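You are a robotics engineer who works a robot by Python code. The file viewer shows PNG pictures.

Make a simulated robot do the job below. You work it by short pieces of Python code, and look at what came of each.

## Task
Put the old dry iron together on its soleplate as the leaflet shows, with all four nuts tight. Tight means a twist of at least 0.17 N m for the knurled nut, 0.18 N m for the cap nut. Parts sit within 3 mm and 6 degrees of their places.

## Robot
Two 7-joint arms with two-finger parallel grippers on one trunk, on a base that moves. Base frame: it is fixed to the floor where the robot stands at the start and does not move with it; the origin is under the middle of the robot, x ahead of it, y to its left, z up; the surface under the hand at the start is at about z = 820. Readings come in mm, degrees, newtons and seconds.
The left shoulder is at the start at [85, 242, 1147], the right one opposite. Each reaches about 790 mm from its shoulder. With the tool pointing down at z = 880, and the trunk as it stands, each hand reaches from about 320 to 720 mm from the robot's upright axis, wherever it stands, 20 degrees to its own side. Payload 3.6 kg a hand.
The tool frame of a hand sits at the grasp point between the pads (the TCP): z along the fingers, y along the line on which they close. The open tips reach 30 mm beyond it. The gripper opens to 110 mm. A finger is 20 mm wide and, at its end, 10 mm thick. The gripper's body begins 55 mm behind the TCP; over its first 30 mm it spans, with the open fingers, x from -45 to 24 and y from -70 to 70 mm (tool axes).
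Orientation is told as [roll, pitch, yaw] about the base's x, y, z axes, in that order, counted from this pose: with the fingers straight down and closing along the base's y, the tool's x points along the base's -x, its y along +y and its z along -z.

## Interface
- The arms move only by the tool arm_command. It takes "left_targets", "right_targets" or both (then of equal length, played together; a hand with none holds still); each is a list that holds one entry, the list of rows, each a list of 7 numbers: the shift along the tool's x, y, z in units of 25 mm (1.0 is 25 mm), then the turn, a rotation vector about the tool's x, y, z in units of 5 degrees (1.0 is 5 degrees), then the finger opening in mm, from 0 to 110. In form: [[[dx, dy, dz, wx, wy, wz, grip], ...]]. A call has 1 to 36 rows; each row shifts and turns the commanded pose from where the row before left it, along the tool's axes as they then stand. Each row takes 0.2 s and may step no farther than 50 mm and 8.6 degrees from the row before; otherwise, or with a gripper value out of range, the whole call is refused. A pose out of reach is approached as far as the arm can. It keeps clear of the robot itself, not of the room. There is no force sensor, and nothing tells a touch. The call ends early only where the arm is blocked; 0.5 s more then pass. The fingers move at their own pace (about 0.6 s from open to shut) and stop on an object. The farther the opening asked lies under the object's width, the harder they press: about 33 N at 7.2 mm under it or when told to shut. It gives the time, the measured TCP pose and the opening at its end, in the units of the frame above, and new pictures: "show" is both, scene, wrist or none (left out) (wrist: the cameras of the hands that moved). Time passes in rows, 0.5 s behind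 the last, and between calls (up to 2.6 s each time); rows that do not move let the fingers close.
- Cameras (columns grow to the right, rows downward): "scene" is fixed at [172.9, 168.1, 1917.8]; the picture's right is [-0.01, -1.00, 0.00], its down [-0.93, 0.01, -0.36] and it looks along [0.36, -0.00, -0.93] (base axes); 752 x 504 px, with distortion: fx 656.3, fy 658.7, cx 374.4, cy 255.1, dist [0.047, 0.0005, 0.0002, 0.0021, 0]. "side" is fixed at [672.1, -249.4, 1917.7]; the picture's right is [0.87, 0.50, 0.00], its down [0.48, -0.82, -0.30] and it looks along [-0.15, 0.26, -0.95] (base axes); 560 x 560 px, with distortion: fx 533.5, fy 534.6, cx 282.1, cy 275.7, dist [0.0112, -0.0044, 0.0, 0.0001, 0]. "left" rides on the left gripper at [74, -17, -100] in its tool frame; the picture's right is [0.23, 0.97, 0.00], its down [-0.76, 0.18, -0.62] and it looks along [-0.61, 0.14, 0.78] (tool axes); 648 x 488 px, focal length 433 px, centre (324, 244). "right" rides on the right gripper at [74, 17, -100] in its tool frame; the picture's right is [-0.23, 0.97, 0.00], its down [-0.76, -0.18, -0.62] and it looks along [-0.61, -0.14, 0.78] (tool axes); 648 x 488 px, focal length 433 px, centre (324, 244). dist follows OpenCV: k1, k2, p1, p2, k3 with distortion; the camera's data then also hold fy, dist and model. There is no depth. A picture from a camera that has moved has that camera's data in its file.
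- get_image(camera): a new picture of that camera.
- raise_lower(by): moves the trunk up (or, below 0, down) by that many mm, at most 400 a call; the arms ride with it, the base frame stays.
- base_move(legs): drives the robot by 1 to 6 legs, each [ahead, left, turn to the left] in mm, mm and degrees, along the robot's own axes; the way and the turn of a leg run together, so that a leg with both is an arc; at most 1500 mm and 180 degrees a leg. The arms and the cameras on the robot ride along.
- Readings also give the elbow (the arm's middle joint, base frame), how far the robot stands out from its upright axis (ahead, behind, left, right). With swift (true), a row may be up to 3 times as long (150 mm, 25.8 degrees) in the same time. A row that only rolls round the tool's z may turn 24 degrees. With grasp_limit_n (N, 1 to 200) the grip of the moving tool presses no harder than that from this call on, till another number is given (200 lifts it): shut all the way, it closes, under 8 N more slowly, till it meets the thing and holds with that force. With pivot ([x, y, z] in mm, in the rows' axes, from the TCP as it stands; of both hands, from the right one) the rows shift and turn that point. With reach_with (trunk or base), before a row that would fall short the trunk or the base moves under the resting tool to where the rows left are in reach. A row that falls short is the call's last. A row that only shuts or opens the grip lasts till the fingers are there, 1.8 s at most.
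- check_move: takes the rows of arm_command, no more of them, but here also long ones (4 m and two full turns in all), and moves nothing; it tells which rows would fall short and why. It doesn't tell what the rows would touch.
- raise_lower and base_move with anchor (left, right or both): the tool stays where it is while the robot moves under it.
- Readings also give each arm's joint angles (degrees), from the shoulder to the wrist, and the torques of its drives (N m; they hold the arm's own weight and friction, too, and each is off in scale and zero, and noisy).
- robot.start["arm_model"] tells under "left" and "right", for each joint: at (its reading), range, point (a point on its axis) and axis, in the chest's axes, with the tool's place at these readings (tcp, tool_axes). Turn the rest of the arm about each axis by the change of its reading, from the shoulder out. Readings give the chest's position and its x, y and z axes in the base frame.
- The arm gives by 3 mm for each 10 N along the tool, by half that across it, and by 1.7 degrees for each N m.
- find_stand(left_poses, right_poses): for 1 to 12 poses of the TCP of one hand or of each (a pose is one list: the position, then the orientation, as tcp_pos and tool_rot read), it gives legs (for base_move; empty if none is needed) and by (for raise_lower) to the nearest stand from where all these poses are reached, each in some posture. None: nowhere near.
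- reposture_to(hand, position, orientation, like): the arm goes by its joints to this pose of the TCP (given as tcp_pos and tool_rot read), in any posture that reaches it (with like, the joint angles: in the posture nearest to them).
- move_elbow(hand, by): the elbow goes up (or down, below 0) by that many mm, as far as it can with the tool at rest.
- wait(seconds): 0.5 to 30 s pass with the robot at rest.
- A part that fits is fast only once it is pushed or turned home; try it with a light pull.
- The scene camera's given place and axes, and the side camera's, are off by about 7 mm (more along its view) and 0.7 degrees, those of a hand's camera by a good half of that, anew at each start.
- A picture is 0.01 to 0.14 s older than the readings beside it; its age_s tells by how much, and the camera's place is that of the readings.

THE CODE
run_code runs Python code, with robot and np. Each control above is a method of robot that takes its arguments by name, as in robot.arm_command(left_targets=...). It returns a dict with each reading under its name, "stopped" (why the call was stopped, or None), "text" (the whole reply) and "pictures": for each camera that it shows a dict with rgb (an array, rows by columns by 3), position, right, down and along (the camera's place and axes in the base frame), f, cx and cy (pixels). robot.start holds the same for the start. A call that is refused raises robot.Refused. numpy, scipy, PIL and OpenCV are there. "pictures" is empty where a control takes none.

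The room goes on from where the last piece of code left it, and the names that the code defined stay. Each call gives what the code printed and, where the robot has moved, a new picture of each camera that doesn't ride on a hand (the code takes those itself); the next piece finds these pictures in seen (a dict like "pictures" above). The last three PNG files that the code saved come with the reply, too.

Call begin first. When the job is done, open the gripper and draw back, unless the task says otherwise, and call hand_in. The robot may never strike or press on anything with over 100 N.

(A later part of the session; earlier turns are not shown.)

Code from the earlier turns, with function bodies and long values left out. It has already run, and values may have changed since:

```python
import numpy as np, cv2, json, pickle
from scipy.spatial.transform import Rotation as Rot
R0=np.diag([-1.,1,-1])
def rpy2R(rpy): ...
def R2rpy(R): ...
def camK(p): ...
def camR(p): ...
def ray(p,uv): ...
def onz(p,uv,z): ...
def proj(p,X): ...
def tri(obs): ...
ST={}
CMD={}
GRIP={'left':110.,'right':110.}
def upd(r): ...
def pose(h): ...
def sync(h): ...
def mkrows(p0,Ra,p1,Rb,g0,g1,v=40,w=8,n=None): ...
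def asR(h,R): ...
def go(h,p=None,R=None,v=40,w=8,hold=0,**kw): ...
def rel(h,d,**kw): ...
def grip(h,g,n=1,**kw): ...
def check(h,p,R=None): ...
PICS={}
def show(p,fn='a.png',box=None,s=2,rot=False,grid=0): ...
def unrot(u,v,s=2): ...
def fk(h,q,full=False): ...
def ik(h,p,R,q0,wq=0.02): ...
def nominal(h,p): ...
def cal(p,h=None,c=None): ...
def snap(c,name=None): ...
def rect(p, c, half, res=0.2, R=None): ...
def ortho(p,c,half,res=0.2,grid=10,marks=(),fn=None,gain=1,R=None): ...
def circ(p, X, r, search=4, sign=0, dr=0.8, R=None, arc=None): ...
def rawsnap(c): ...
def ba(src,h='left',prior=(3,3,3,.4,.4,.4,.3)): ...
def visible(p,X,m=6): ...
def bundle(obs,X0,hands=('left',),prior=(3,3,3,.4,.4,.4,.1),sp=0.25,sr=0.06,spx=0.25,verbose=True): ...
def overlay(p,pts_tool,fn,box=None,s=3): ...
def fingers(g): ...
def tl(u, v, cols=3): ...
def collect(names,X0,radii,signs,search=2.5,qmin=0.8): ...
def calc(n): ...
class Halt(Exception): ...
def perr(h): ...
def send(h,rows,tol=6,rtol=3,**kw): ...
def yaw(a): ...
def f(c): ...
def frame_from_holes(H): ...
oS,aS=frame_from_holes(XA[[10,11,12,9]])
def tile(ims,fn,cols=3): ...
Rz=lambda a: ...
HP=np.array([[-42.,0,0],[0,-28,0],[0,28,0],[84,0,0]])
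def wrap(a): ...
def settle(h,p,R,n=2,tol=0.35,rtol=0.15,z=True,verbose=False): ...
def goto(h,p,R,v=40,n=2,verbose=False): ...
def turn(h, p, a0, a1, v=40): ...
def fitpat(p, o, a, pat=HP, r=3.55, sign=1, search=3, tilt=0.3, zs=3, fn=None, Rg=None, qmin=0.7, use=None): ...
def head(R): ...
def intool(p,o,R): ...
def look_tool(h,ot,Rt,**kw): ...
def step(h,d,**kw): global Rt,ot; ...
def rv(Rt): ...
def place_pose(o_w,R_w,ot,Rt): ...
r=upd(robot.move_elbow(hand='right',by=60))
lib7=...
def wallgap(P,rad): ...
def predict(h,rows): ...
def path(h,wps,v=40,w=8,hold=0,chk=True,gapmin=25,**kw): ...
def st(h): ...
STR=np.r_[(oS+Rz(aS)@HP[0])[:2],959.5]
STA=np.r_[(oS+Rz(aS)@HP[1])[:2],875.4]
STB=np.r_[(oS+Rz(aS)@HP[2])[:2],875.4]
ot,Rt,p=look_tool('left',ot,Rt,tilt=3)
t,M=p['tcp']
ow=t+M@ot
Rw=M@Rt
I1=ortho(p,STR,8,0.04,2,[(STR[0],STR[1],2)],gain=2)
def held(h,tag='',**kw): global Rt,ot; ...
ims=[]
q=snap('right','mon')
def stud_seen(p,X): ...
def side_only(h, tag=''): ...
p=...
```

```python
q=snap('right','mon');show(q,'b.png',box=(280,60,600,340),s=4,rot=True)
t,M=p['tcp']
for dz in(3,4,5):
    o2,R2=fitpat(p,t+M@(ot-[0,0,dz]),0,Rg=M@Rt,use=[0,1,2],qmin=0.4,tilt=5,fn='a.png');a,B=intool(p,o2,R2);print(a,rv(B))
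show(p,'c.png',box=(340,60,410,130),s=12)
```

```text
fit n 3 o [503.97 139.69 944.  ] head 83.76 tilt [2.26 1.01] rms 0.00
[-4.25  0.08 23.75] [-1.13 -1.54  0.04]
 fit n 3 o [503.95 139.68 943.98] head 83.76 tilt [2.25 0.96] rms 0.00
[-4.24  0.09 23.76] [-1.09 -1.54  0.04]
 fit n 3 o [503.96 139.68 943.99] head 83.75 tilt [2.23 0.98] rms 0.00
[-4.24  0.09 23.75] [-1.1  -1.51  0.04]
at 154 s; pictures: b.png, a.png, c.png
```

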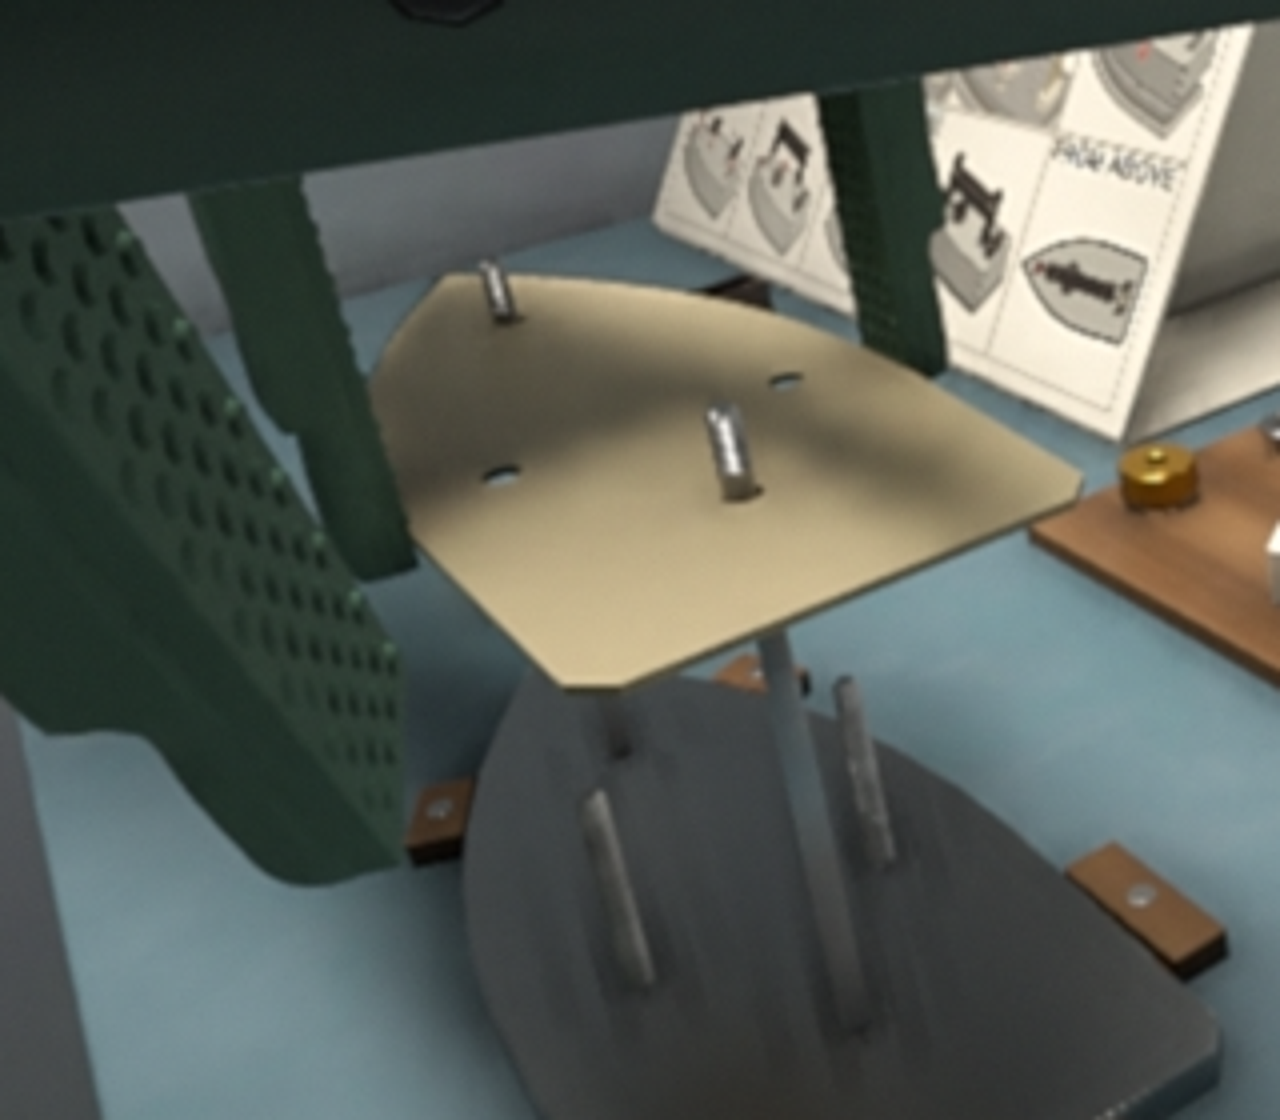

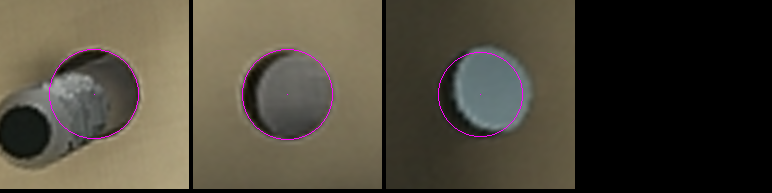

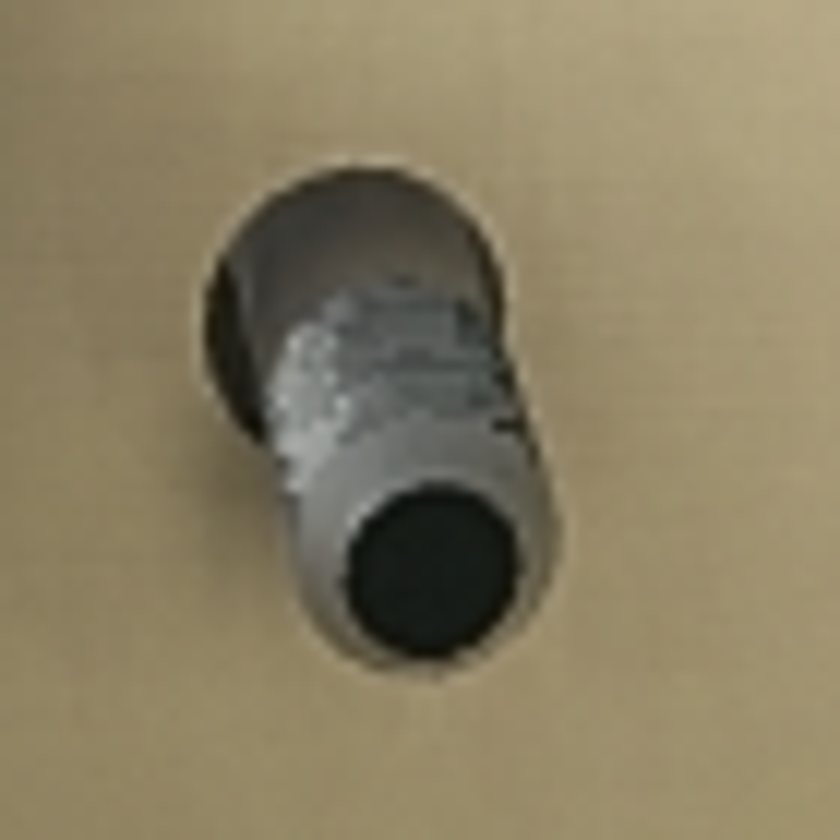

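```python
ot,Rt=a,B
def held2(h,tag='',use=[0,1,2]):
    global ot,Rt
    o_old=ot.copy()
    ot,Rt,p=look_tool(h,ot,Rt,use=use,qmin=0.4,tilt=2,search=2.5)
    t,M=p['tcp'];ow=t+M@ot;Rw=M@Rt
    s=stud_seen(p,STR) if visible(p,STR) else None
    print(tag,'cmdz %.1f'%CMD[h][0][2],'in',ot,rv(Rt),'world',ow-np.r_[oS[:2],0],'%.2f'%wrap(head(Rw)-aS),'stud',s,'rel',None if s is None else (ow+Rw@HP[0]-STR)[:2]-s[0],'tq',ST[h+'_joint torques'][:4])
    return p,np.linalg.norm(ot-o_old)
for d in([-0.6,0.2,-2],[0,0,-5],[0,0,-8],[0,0,-10],[0,0,-10]):
    rel('left',d,v=3,hold=1,chk=False);p,m=held2('left')
    if m>1: break
q=snap('right','mon');show(q,'b.png',box=(280,60,600,340),s=3,rot=True)
```

```text
cmdz 966.8 in [-4.32  0.09 23.87] [-1.09 -1.71  0.03] world [ -0.73  -0.21 943.17] -0.03 stud (array([-0.23,  0.41]), np.float64(1.0)) rel [-0.52 -0.61] tq [12.57, -1.12, 9.5, 2.49]
 cmdz 961.8 in [-4.44  0.08 23.97] [-1.14 -2.06  0.13] world [ -0.11  -1.19 938.17] -0.13 stud (array([ 0.48, -0.25]), np.float64(0.94)) rel [-0.69 -0.92] tq [12.6, -1.27, 9.73, 2.35]
 cmdz 953.8 in [-4.24  0.08 23.58] [-1.31 -1.96 -0.02] world [ -0.63  -0.58 929.36] 0.02 stud (array([-0.77,  0.54]), np.float64(0.85)) rel [ 0.16 -1.11] tq [12.6, -1.37, 9.79, 2.56]
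 cmdz 943.8 in [-4.24  0.06 23.32] [-1.36 -3.4   0.04] world [ -0.71  -0.04 920.33] -0.05 stud (array([-0.09,  0.76]), np.float64(0.9)) rel [-0.66 -0.75] tq [12.13, -1.17, 9.63, 3.19]
 cmdz 933.8 in [-4.34  0.08 23.29] [-1.24 -4.86  0.15] world [  0.08  -0.67 909.86] -0.17 stud (array([ 0.17, -0.31]), np.float64(0.9)) rel [-0.2  -0.24] tq [12.32, -1.54, 9.49, 3.11]
at 158 s; pictures: scene, side, b.png
```

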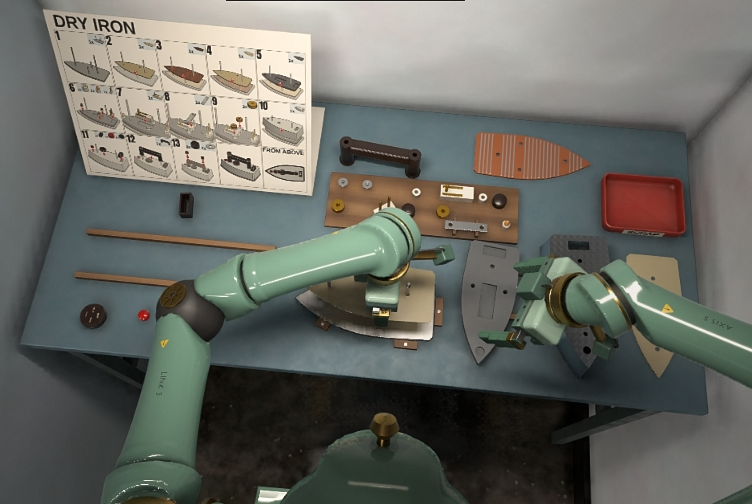

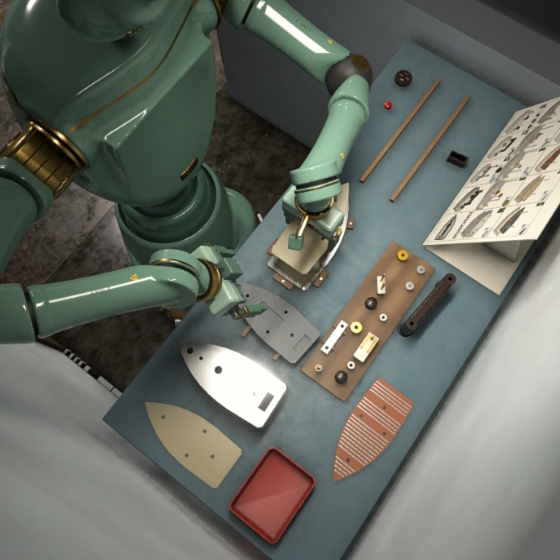

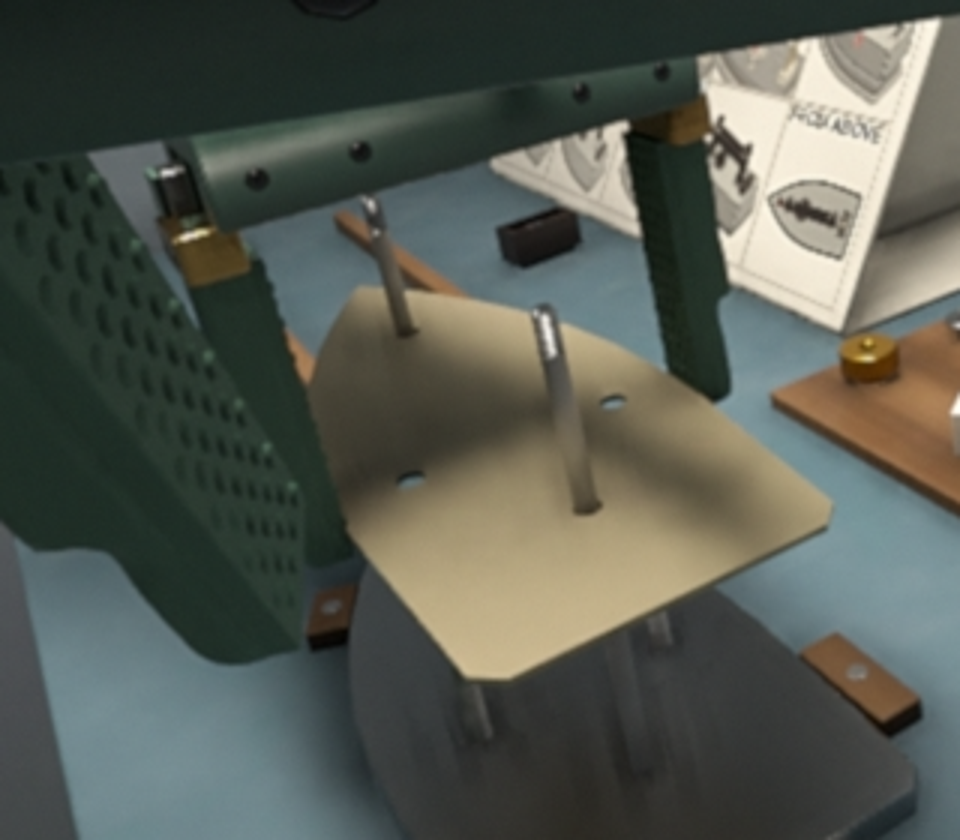

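```python
def tilt_about(h,pt,rv_world,**kw):
    dR=Rot.from_rotvec(rv_world,degrees=True).as_matrix();t,M=pose(h)
    return go(h,CMD[h][0]+(dR-np.eye(3))@(t-pt),dR@CMD[h][1],hold=1,chk=False,w=1,**kw)
t,M=pose('left')
rel('left',[0.3,0.5,0],hold=1,chk=False)
tilt_about('left',t+M@ot,M[:,1]*1.5);p,m=held2('left')
for d in([0,0,-8],[0,0,-8],[0,0,-8],[0,0,-3]):
    rel('left',d,v=3,hold=1,chk=False);p,m=held2('left')
    if m>1: break
tile([ortho(p,X,8,0.05,2,[(X[0],X[1],2)],gain=2) for X in(STA,STB)],'a.png',2)
q=snap('right','mon');show(q,'b.png',box=(280,60,600,340),s=3,rot=True)
```

```text
cmdz 933.9 in [-4.23  0.09 23.46] [-0.71 -3.66 -0.02] world [ -0.12  -0.79 910.01] 0.04 stud (array([ 0.16, -0.29]), np.float64(0.88)) rel [-0.24 -0.48] tq [12.26, -1.22, 9.18, 2.76]
 cmdz 925.9 in [-4.17  0.1  23.29] [-0.66 -4.2   0.01] world [  1.13  -1.79 901.69] 0.01 stud (array([ 0.76, -1.13]), np.float64(0.92)) rel [ 0.38 -0.63] tq [12.59, -1.52, 9.55, 3.41]
 cmdz 917.9 in [-4.08  0.11 23.25] [-0.51 -3.86 -0.04] world [ -0.09  -0.98 895.53] 0.07 stud (array([-0.92,  0.16]), np.float64(0.9)) rel [ 0.88 -1.13] tq [12.33, -1.61, 9.33, 3.4]
 cmdz 909.9 in [-3.65 -0.12 19.94] [-7.12 -7.69 -0.31] world [  0.38  -0.85 888.74] -0.10 stud (array([ 0.05, -0.75]), np.float64(0.79)) rel [0.28 0.11] tq [12.19, -1.04, 9.21, 4.05]
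at 162 s; pictures: scene, side, a.png, b.png
```

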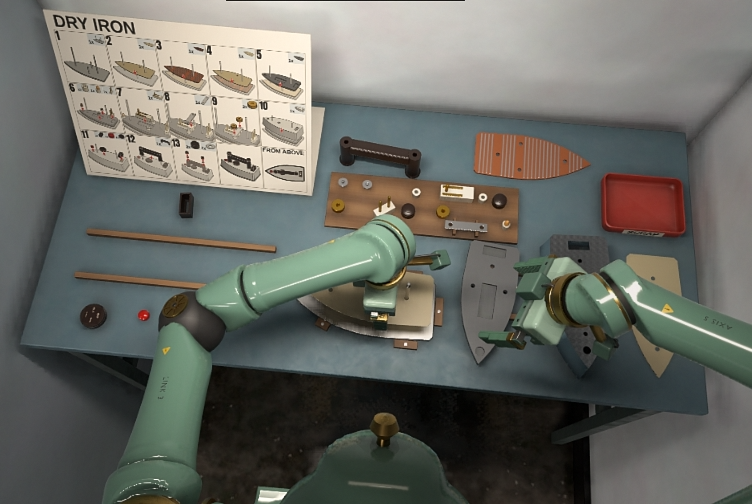

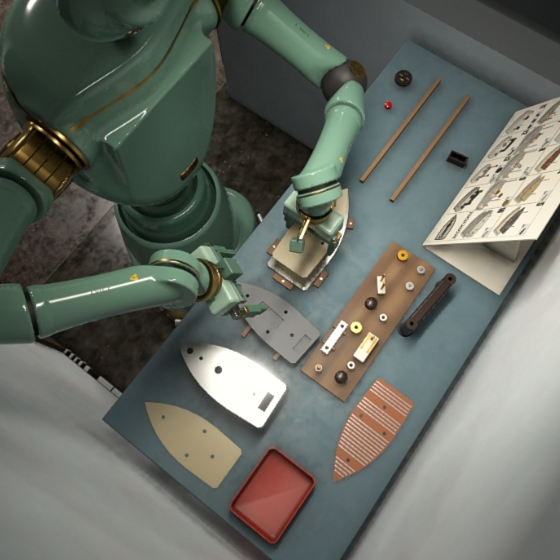

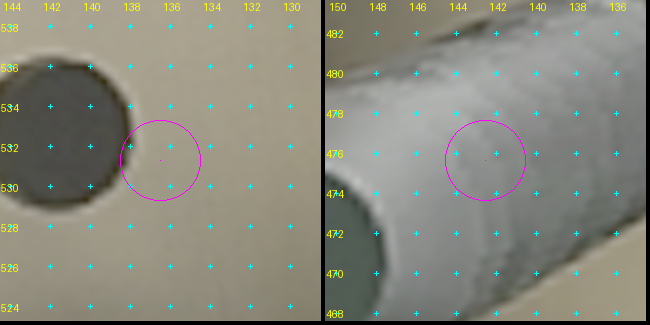

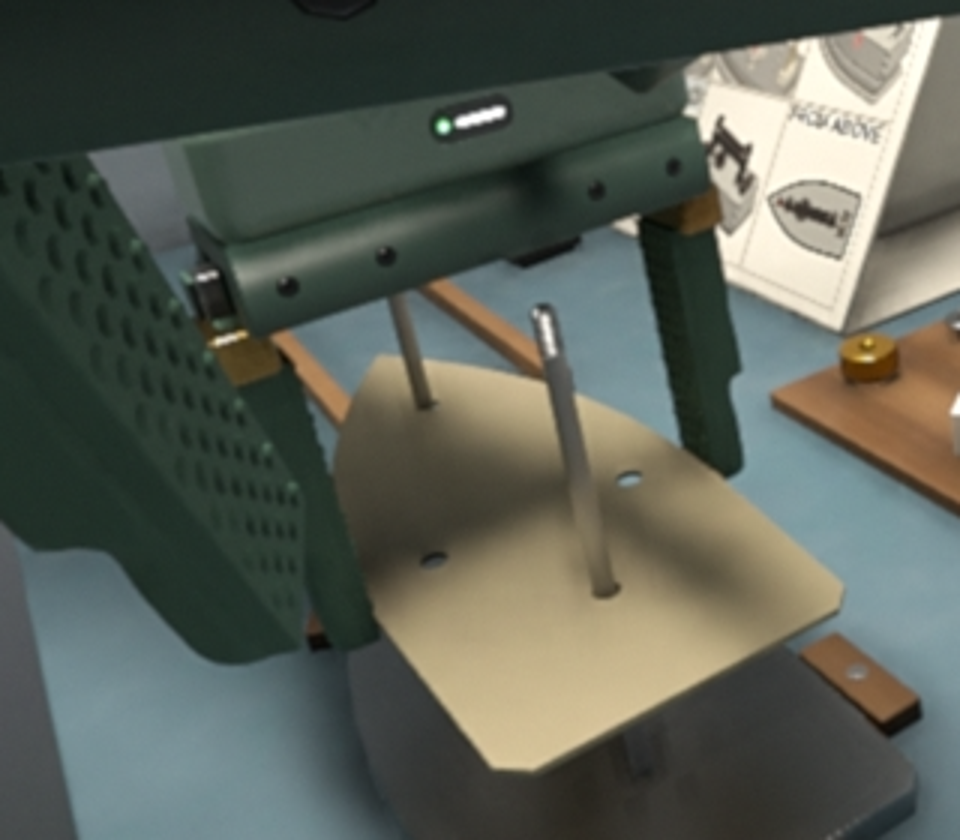

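```python
ot=np.array([-4.1,0.1,23.25]);Rt=Rot.from_rotvec([-0.5,-3.9,0],degrees=True).as_matrix()@R0
def holeshift(p,js=(1,2)):
    t,M=p['tcp'];out=[]
    for j in js:
        X=t+M@(ot+Rt@HP[j]);Y,rr,q=circ(p,X,3.55,search=2.5,sign=1);out.append(((M.T@(Y-X))[:2],round(q,2)))
    return out
ims=[];ims2=[]
for d in([-0.3,0.4,-4],[0,0,-3],[0,0,-3],[0,0,-3],[0,0,-3]):
    rel('left',d,v=2,hold=1,chk=False);p=snap('left');s=holeshift(p);print(CMD['left'][0],pose('left')[0],s,ST['left_joint torques'][:4])
    ims.append(ortho(p,STA,8,0.05,2,[(STA[0],STA[1],2)],gain=2));ims2.append(ortho(p,STB,8,0.05,2,[(STB[0],STB[1],2)],gain=2))
    if np.abs(s[0][0]).max()>1: break
tile(ims+ims2,'a.png',len(ims))
q=snap('right','mon');show(q,'b.png',box=(280,60,600,340),s=3,rot=True)
```

```text
[503.02 138.08 905.9 ] [502.1 135.1 905.8] [(array([-0.03,  0.  ]), np.float64(0.81)), (array([ 2.43, -1.11]), np.float64(0.4))] [12.0, -1.74, 8.99, 3.95]
[503.02 138.08 902.9 ] [502.7 136.8 902. ] [(array([-0.01,  0.  ]), np.float64(0.79)), (array([2.45, 1.8 ]), np.float64(0.44))] [12.16, -1.08, 9.28, 4.01]
[503.02 138.08 899.9 ] [504.2 136.4 898.6] [(array([0.03, 0.  ]), np.float64(1.0)), (array([1.82, 1.39]), np.float64(0.38))] [12.04, -1.53, 8.91, 4.27]
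[503.02 138.08 896.9 ] [503.1 135.9 896.7] [(array([-0.01,  0.05]), np.float64(1.0)), (array([-2.55,  3.16]), np.float64(0.35))] [12.05, -1.82, 9.17, 3.76]
[503.02 138.08 893.9 ] [503.  135.8 892.8] [(array([0.01, 0.04]), np.float64(0.69)), (array([1.69, 0.98]), np.float64(0.38))] [12.03, -1.8, 9.13, 3.88]
at 166 s; pictures: scene, side, a.png, b.png
```

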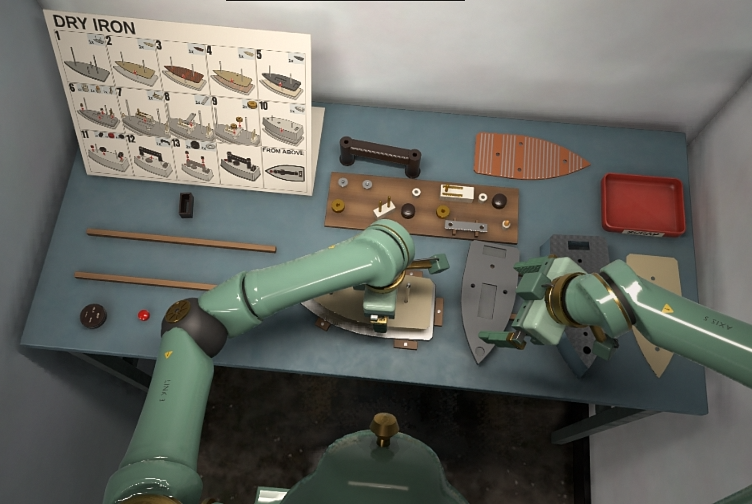

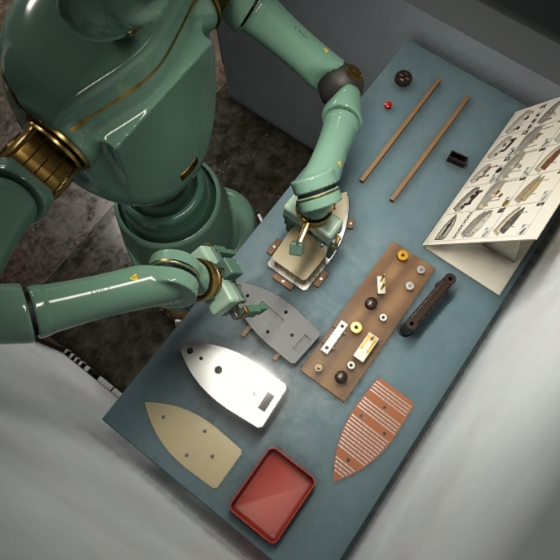

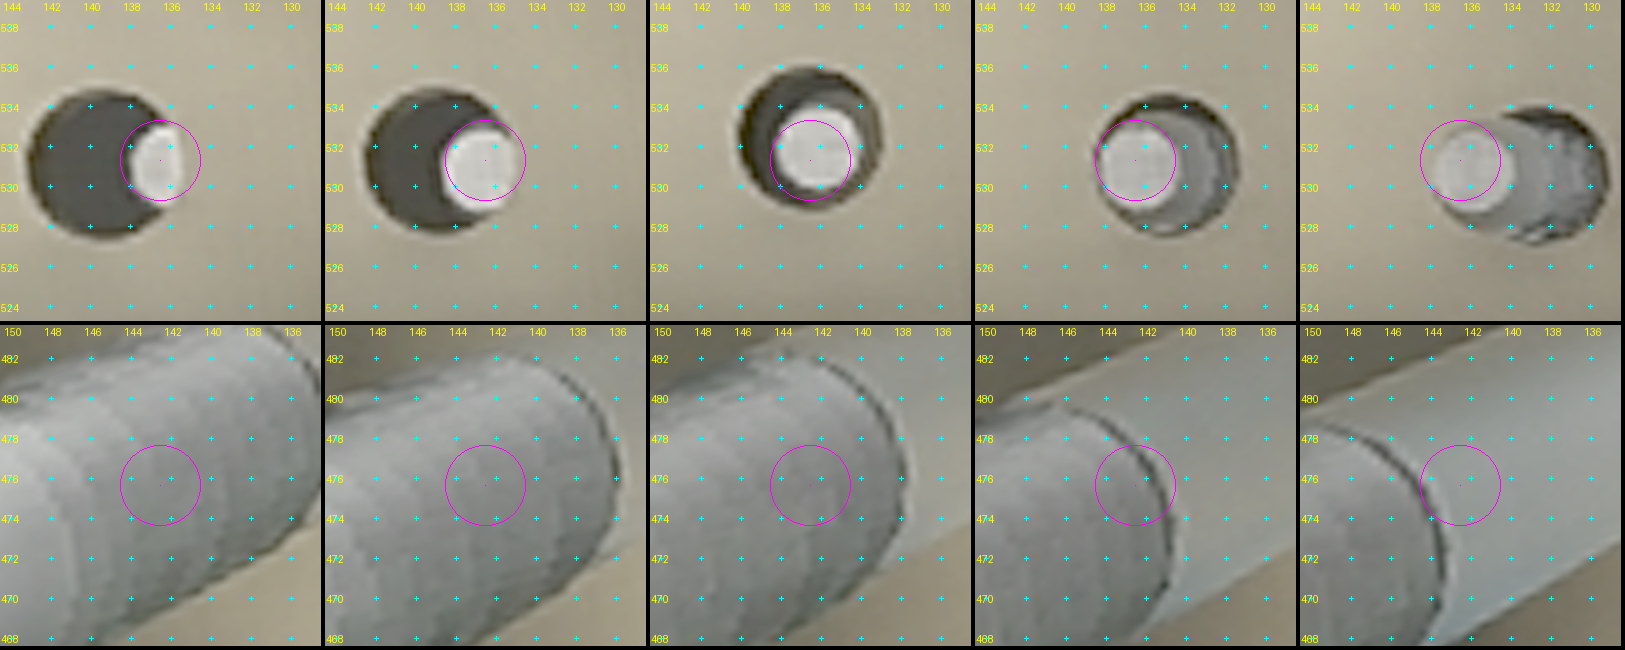

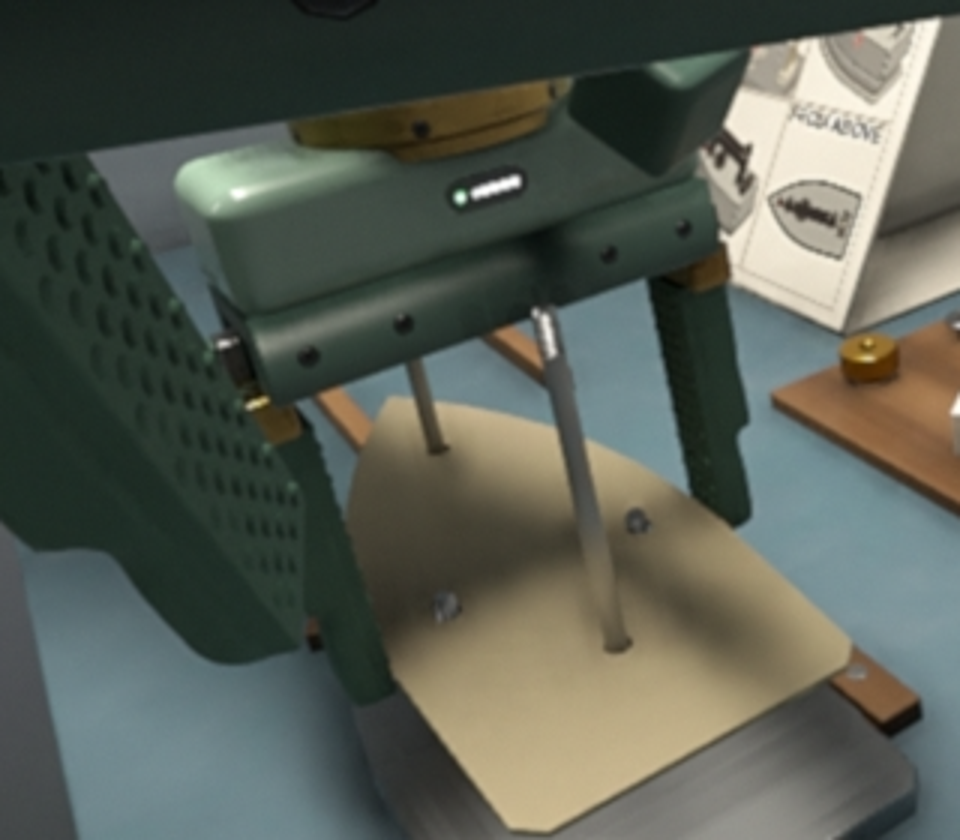

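```python
st('left')
rel('left',[0,0,-22],v=3,hold=1,chk=False);st('left')
t,M=pose('left');print('stud in tool',M.T@(STR-t))
q=snap('right','mon');show(q,'a.png',box=(280,60,600,340),s=3,rot=True)
rel('left',[0,0,-9],v=2,hold=1,chk=False);st('left');print(ST['left_joint torques'])
q=snap('right','mon');show(q,'b.png',box=(280,60,600,340),s=3,rot=True)
```

```text
left t 165.5 pos [503.0, 135.8, 892.8] rot [-0.4, 1.9, 83.8] open 92.9 cmd [503.02 138.08 893.9 ] J [72, 11, -66, 94, 112, -135, -148] elbowgap 325
left t 167.4 pos [503.3, 136.5, 871.1] rot [-0.4, 2.1, 83.8] open 92.9 cmd [503.02 138.08 871.9 ] J [68, 10, -64, 93, 107, -135, -151] elbowgap 327
stud in tool [ 42.15  -0.46 -86.91]
left t 168.9 pos [503.8, 135.6, 864.1] rot [-0.4, 2.1, 83.8] open 92.9 cmd [503.02 138.08 862.9 ] J [66, 10, -64, 92, 105, -134, -153] elbowgap 328
[11.81, -2.07, 8.38, 4.46, -0.09, 0.06, -0.11]
at 169 s; pictures: scene, side, a.png, b.png
```

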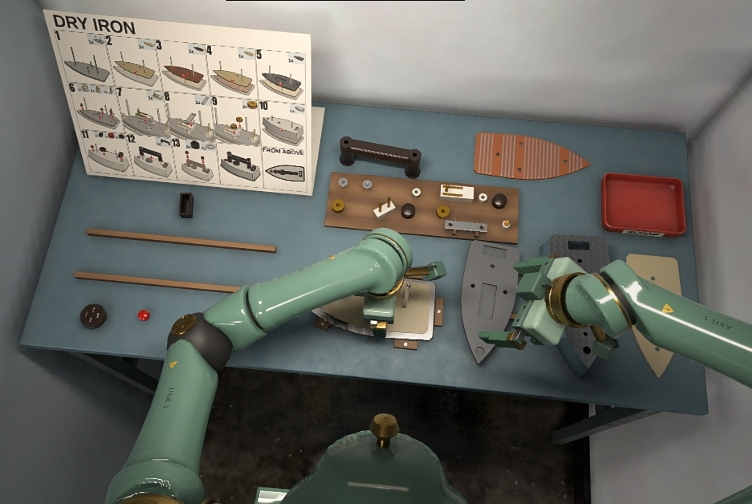

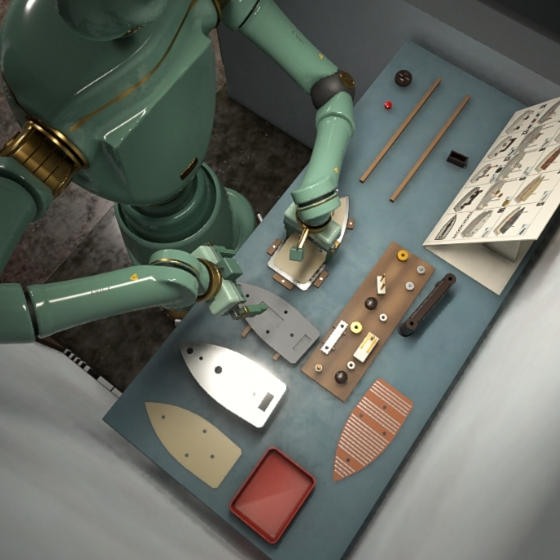

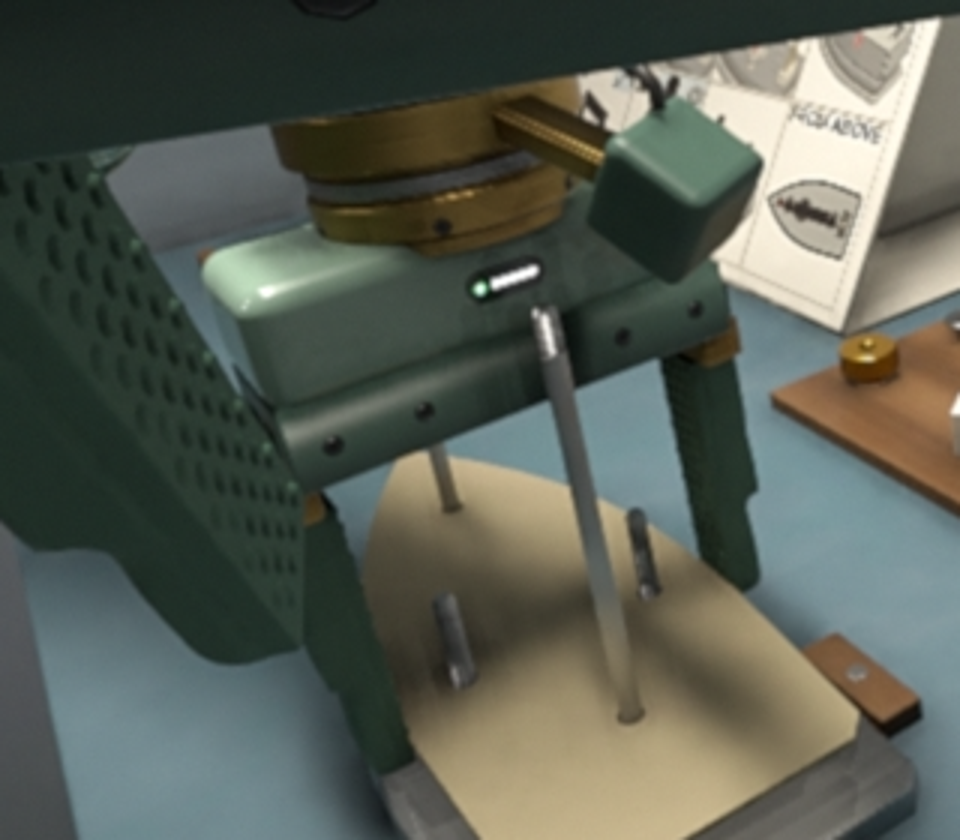

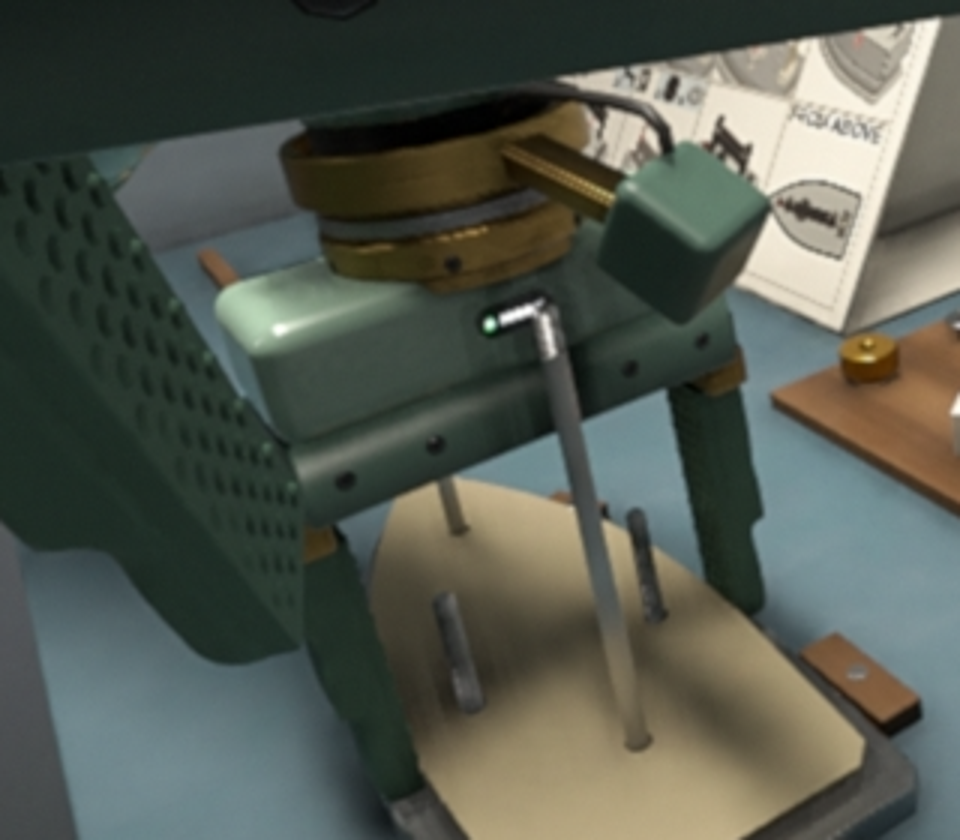

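```python
rel('left',[0,0,-1],hold=1,chk=False)
grip('left',104,2);st('left')
q=snap('right','mon');show(q,'a.png',box=(280,60,600,340),s=3,rot=True)
rel('left',[0,0,145],v=15,hold=1);grip('left',110);st('left')
p=snap('left','m1done');ortho(p,[*oS[:2],833],(150,62),0.3,10,R=Rz(aS),fn='b.png')
```

```text
left t 170.4 pos [504.1, 136.2, 861.1] rot [-0.5, 1.9, 83.8] open 104.0 cmd [503.02 138.08 861.9 ] J [66, 10, -64, 92, 105, -134, -153] elbowgap 329
left t 173.6 pos [503.3, 134.7, 1007.3] rot [-0.3, 1.9, 83.8] open 110.2 cmd [ 503.02  138.08 1006.9 ] J [90, 12, -68, 94, 134, -140, -139] elbowgap 320
at 174 s; pictures: scene, side, a.png, b.png
```

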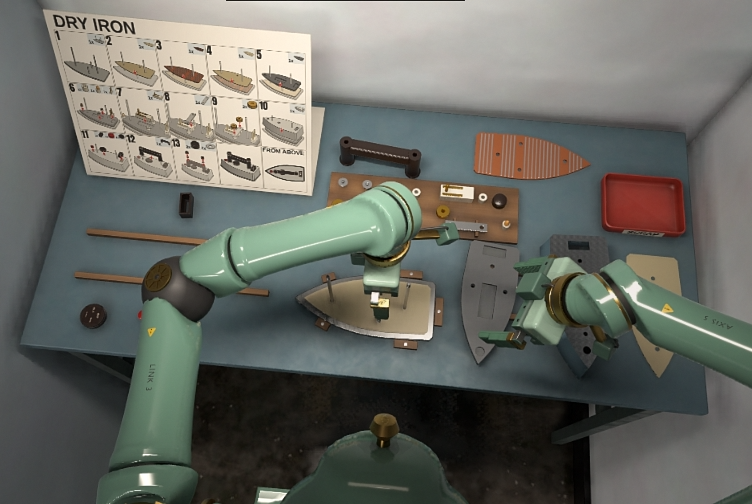

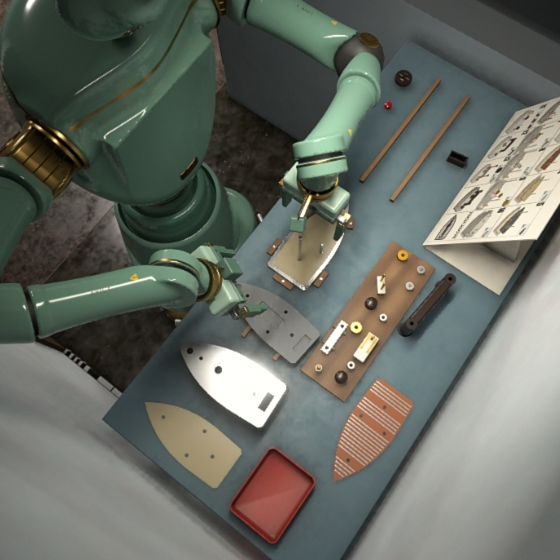

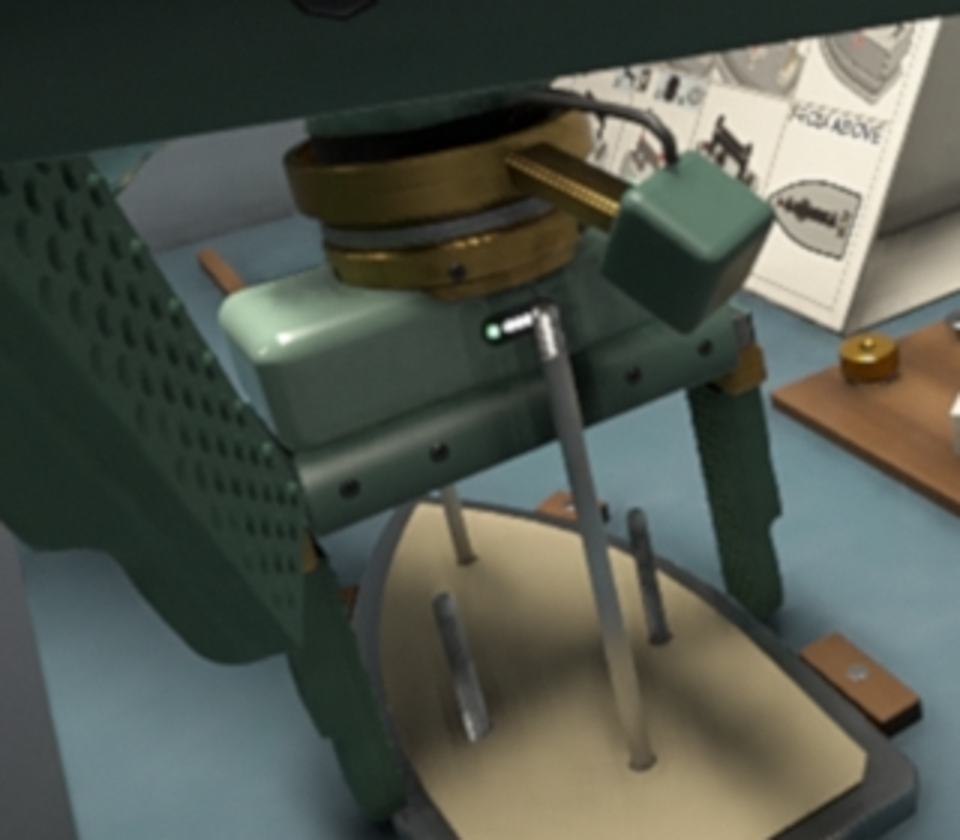

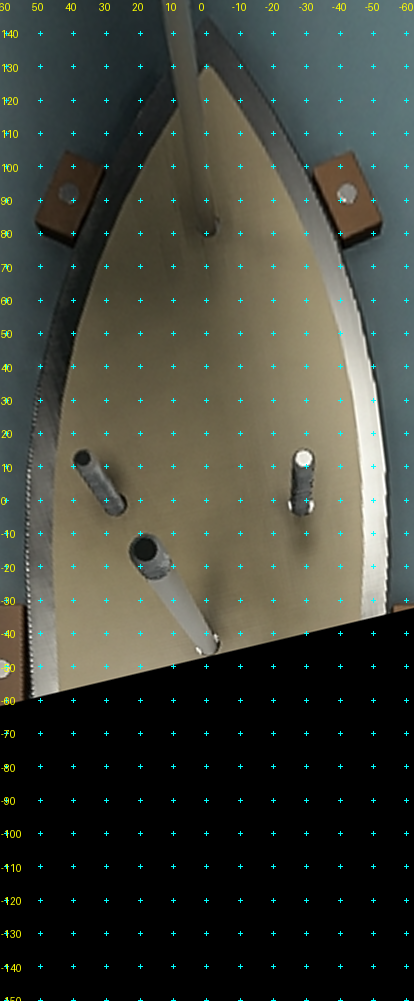

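```python
turn('left',[520,400,1060],-276,-95);st('left')
E0=np.array([onz(cal(PICS['r2']),unrot(*uv),825) for uv in [(457,727),(574,659),(576,774),(806,683)]]);oE,aE=frame_from_holes(E0)
oE,RE=fitpat(cal(PICS['r2']),oE,aE,sign=0);aE=head(RE)
oE2,RE2=fitpat(cal(PICS['r1']),oE,aE,sign=0)
M2=np.array([onz(cal(PICS['r4']),unrot(*uv),825) for uv in [(1141,540),(1121,638),(1263,624)]]);print(M2)
u=M2[1:].mean(0)-M2[0];oM2,RM2=fitpat(cal(PICS['r4']),M2[1:].mean(0),np.degrees(np.arctan2(u[1],u[0])),use=[0,1,2]);aM2=head(RM2)
print(robot.find_stand(right_poses=[[oE[0],oE[1],850,0,0,aE],[oE[0],oE[1],920,0,0,aE]])['text'])
print(robot.find_stand(right_poses=[[oE[0],oE[1],850,0,0,aE],[oE[0],oE[1],920,0,0,aE],[503,136,1010,0,0,84],[503,136,860,0,0,84]])['text'])
print(ST['robot x, y, heading'],ST['chest position'])
```

```text
left t 178.9 pos [521.2, 398.8, 1059.5] rot [0.2, -0.1, -95.1] open 110.2 cmd [ 520.  400. 1060.] J [127, 55, -105, 108, 143, -113, -2] elbowgap 114
 fit n 4 o [ 795.23 -129.22  823.46] head -97.43 tilt [-0.03 -0.  ] rms 0.02
 hole 1 poor 0.44
 hole 3 poor 0.6
 fit n 2 o [ 795.33 -128.94  823.01] head -97.45 tilt [0.01 0.01] rms 0.00
[[ 548.12 -336.91  825.  ]
 [ 510.15 -304.85  825.  ]
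 [ 503.79 -359.71  825.  ]]
 fit n 3 o [ 507.88 -335.07  821.75] head 173.78 tilt [0.03 0.02] rms 0.02
legs: [[225.0, 0.0, 0.0]]
by: 0.0
legs: [[225.0, -150.0, 0.0], [0.0, 0.0, 15.0]]
by: 0.0
[23.9, 165.3, -5.2] [93.6, 161.6, 1150.2]
at 179 s; pictures: scene, side
```

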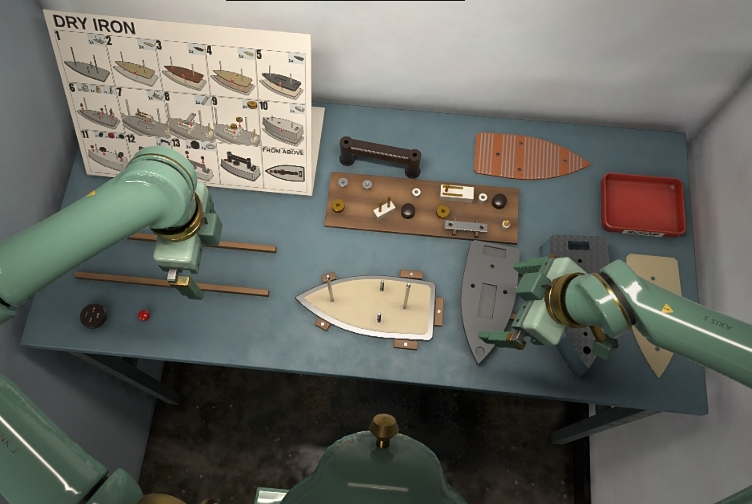

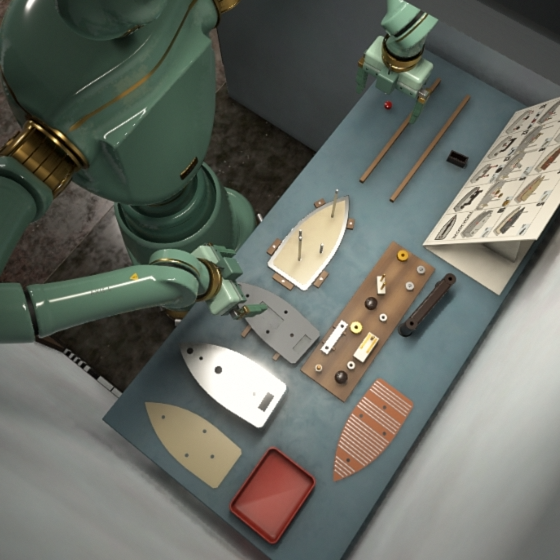

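```python
go('left',[380,470,1020],[0,-15,-105],hold=1);st('left')
p=snap('left','gap')
Rp=np.c_[[0,0,1.],Rz(-5.2)@[1,0,0],Rz(-5.2)@[0,1,0]]
ortho(p,[24,165,700],(500,450),1.0,50,R=Rp,fn='a.png',gain=1.5);show(p,'b.png',s=2,rot=True)
```

```text
left t 180.5 pos [381.8, 467.9, 1018.9] rot [0.1, -15.2, -105.1] open 110.2 cmd [ 380.  470. 1020.] J [124, 91, -100, 134, 148, -111, -19] elbowgap 42
at 181 s; pictures: scene, side, a.png, b.png
```

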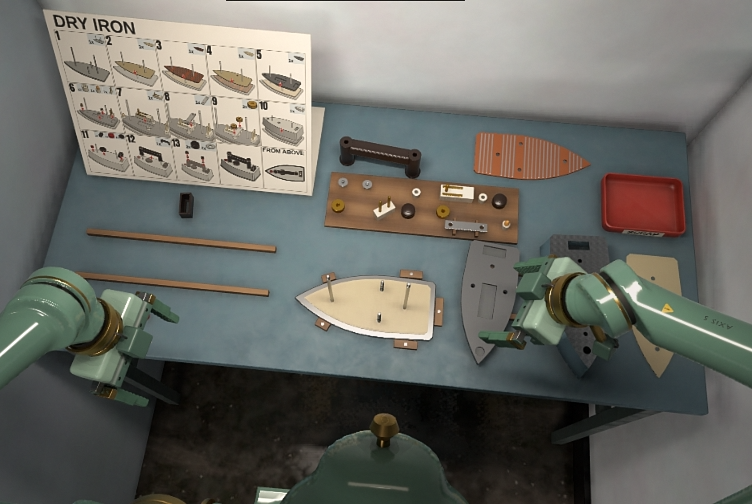

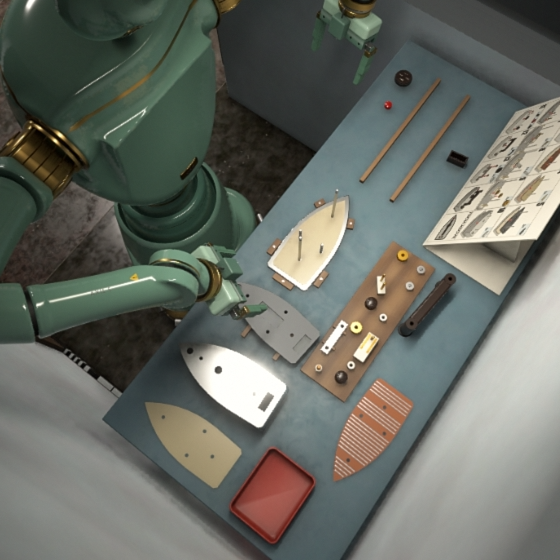

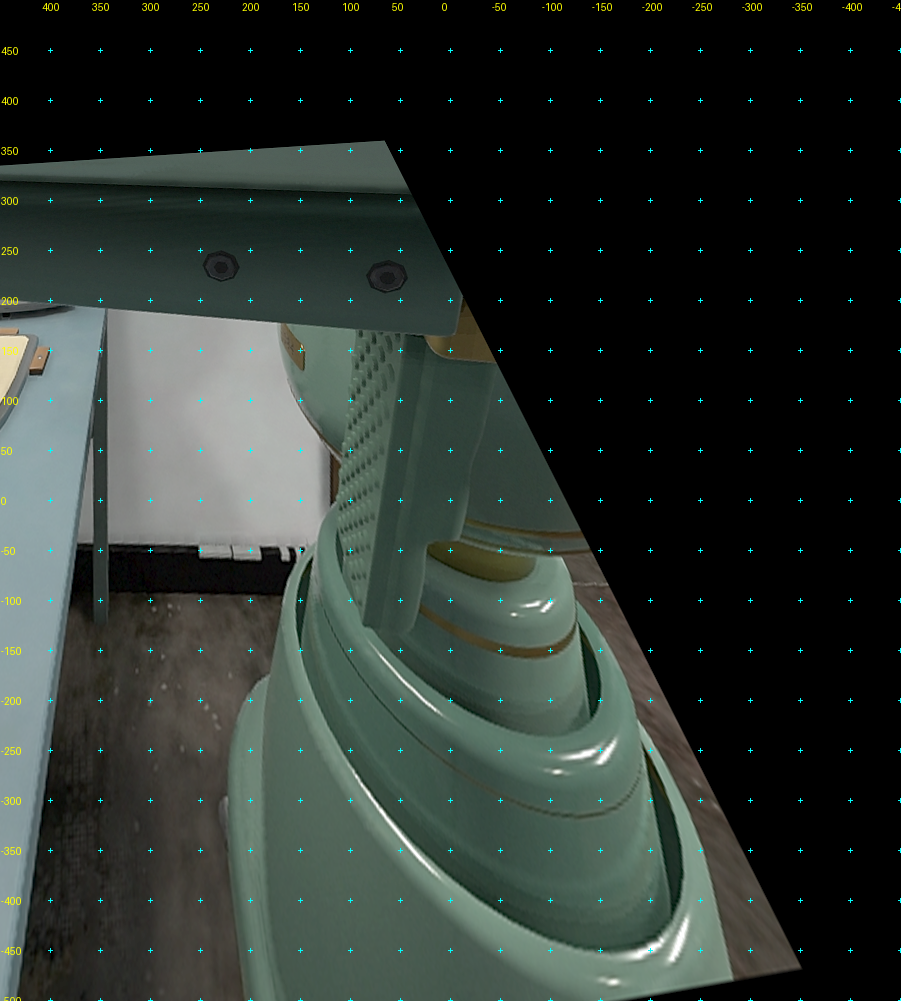

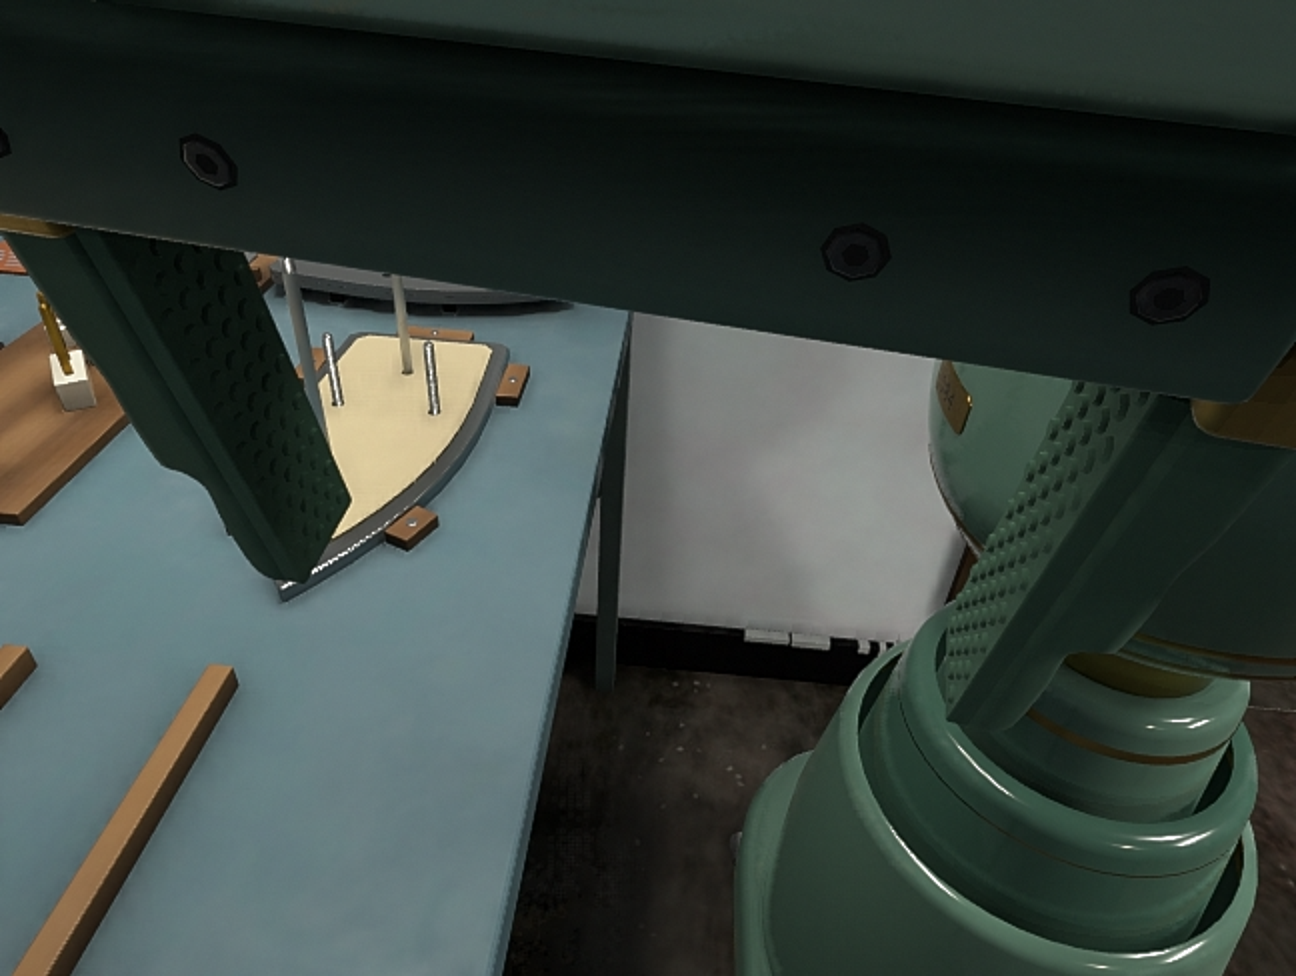

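```python
go('left',[520,380,1080],[0,0,-95]);st('left')
go('right',[490,-40,1070],[0,0,60]);st('right')
turn('right',[500,-40,1070],-300,-110);st('right')
r=upd(robot.base_move(legs=[[85,0,13]]));print(r['stopped'],ST['robot x, y, heading'],ST['stands out'],ST['chest position'])
sync('left');sync('right');st('left');st('right')
gp=oE+Rz(aE)@[-4,0,0]
print(check('right',[gp[0],gp[1],920],[0,0,aE]),check('right',[gp[0],gp[1],848],[0,0,aE]))
```

```text
left t 182.1 pos [519.8, 378.2, 1081.7] rot [0.2, 0.0, -94.9] open 110.2 cmd [ 520.  380. 1080.] J [128, 52, -103, 107, 147, -115, 2] elbowgap 128
right t 183.4 pos [488.5, -40.9, 1072.0] rot [0.6, 0.2, 59.9] open 109.9 cmd [ 490.  -40. 1070.] J [145, 30, -128, 104, -80, 87, 144] elbowgap 125
right t 188.6 pos [498.8, -40.0, 1070.9] rot [-0.3, -0.2, -109.8] open 109.9 cmd [ 500.  -40. 1070.] J [139, 32, -121, 101, -87, 93, -47] elbowgap 114
None [114.8, 167.4, 7.9] [560.0, 305.0, 540.0, 462.0] [179.1, 178.5, 1151.6]
left t 190.4 pos [547.5, 483.3, 1080.8] rot [0.2, 0.1, -82.0] open 110.2 cmd [ 547.5  483.3 1080.8] J [130, 52, -104, 107, 147, -114, 1] elbowgap 68
right t 190.4 pos [618.5, 72.3, 1071.6] rot [-0.4, -0.2, -97.1] open 109.9 cmd [ 618.5   72.3 1071.6] J [139, 32, -121, 101, -87, 93, -47] elbowgap 208
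every row is in reach every row is in reach
at 190 s; pictures: scene, side
```

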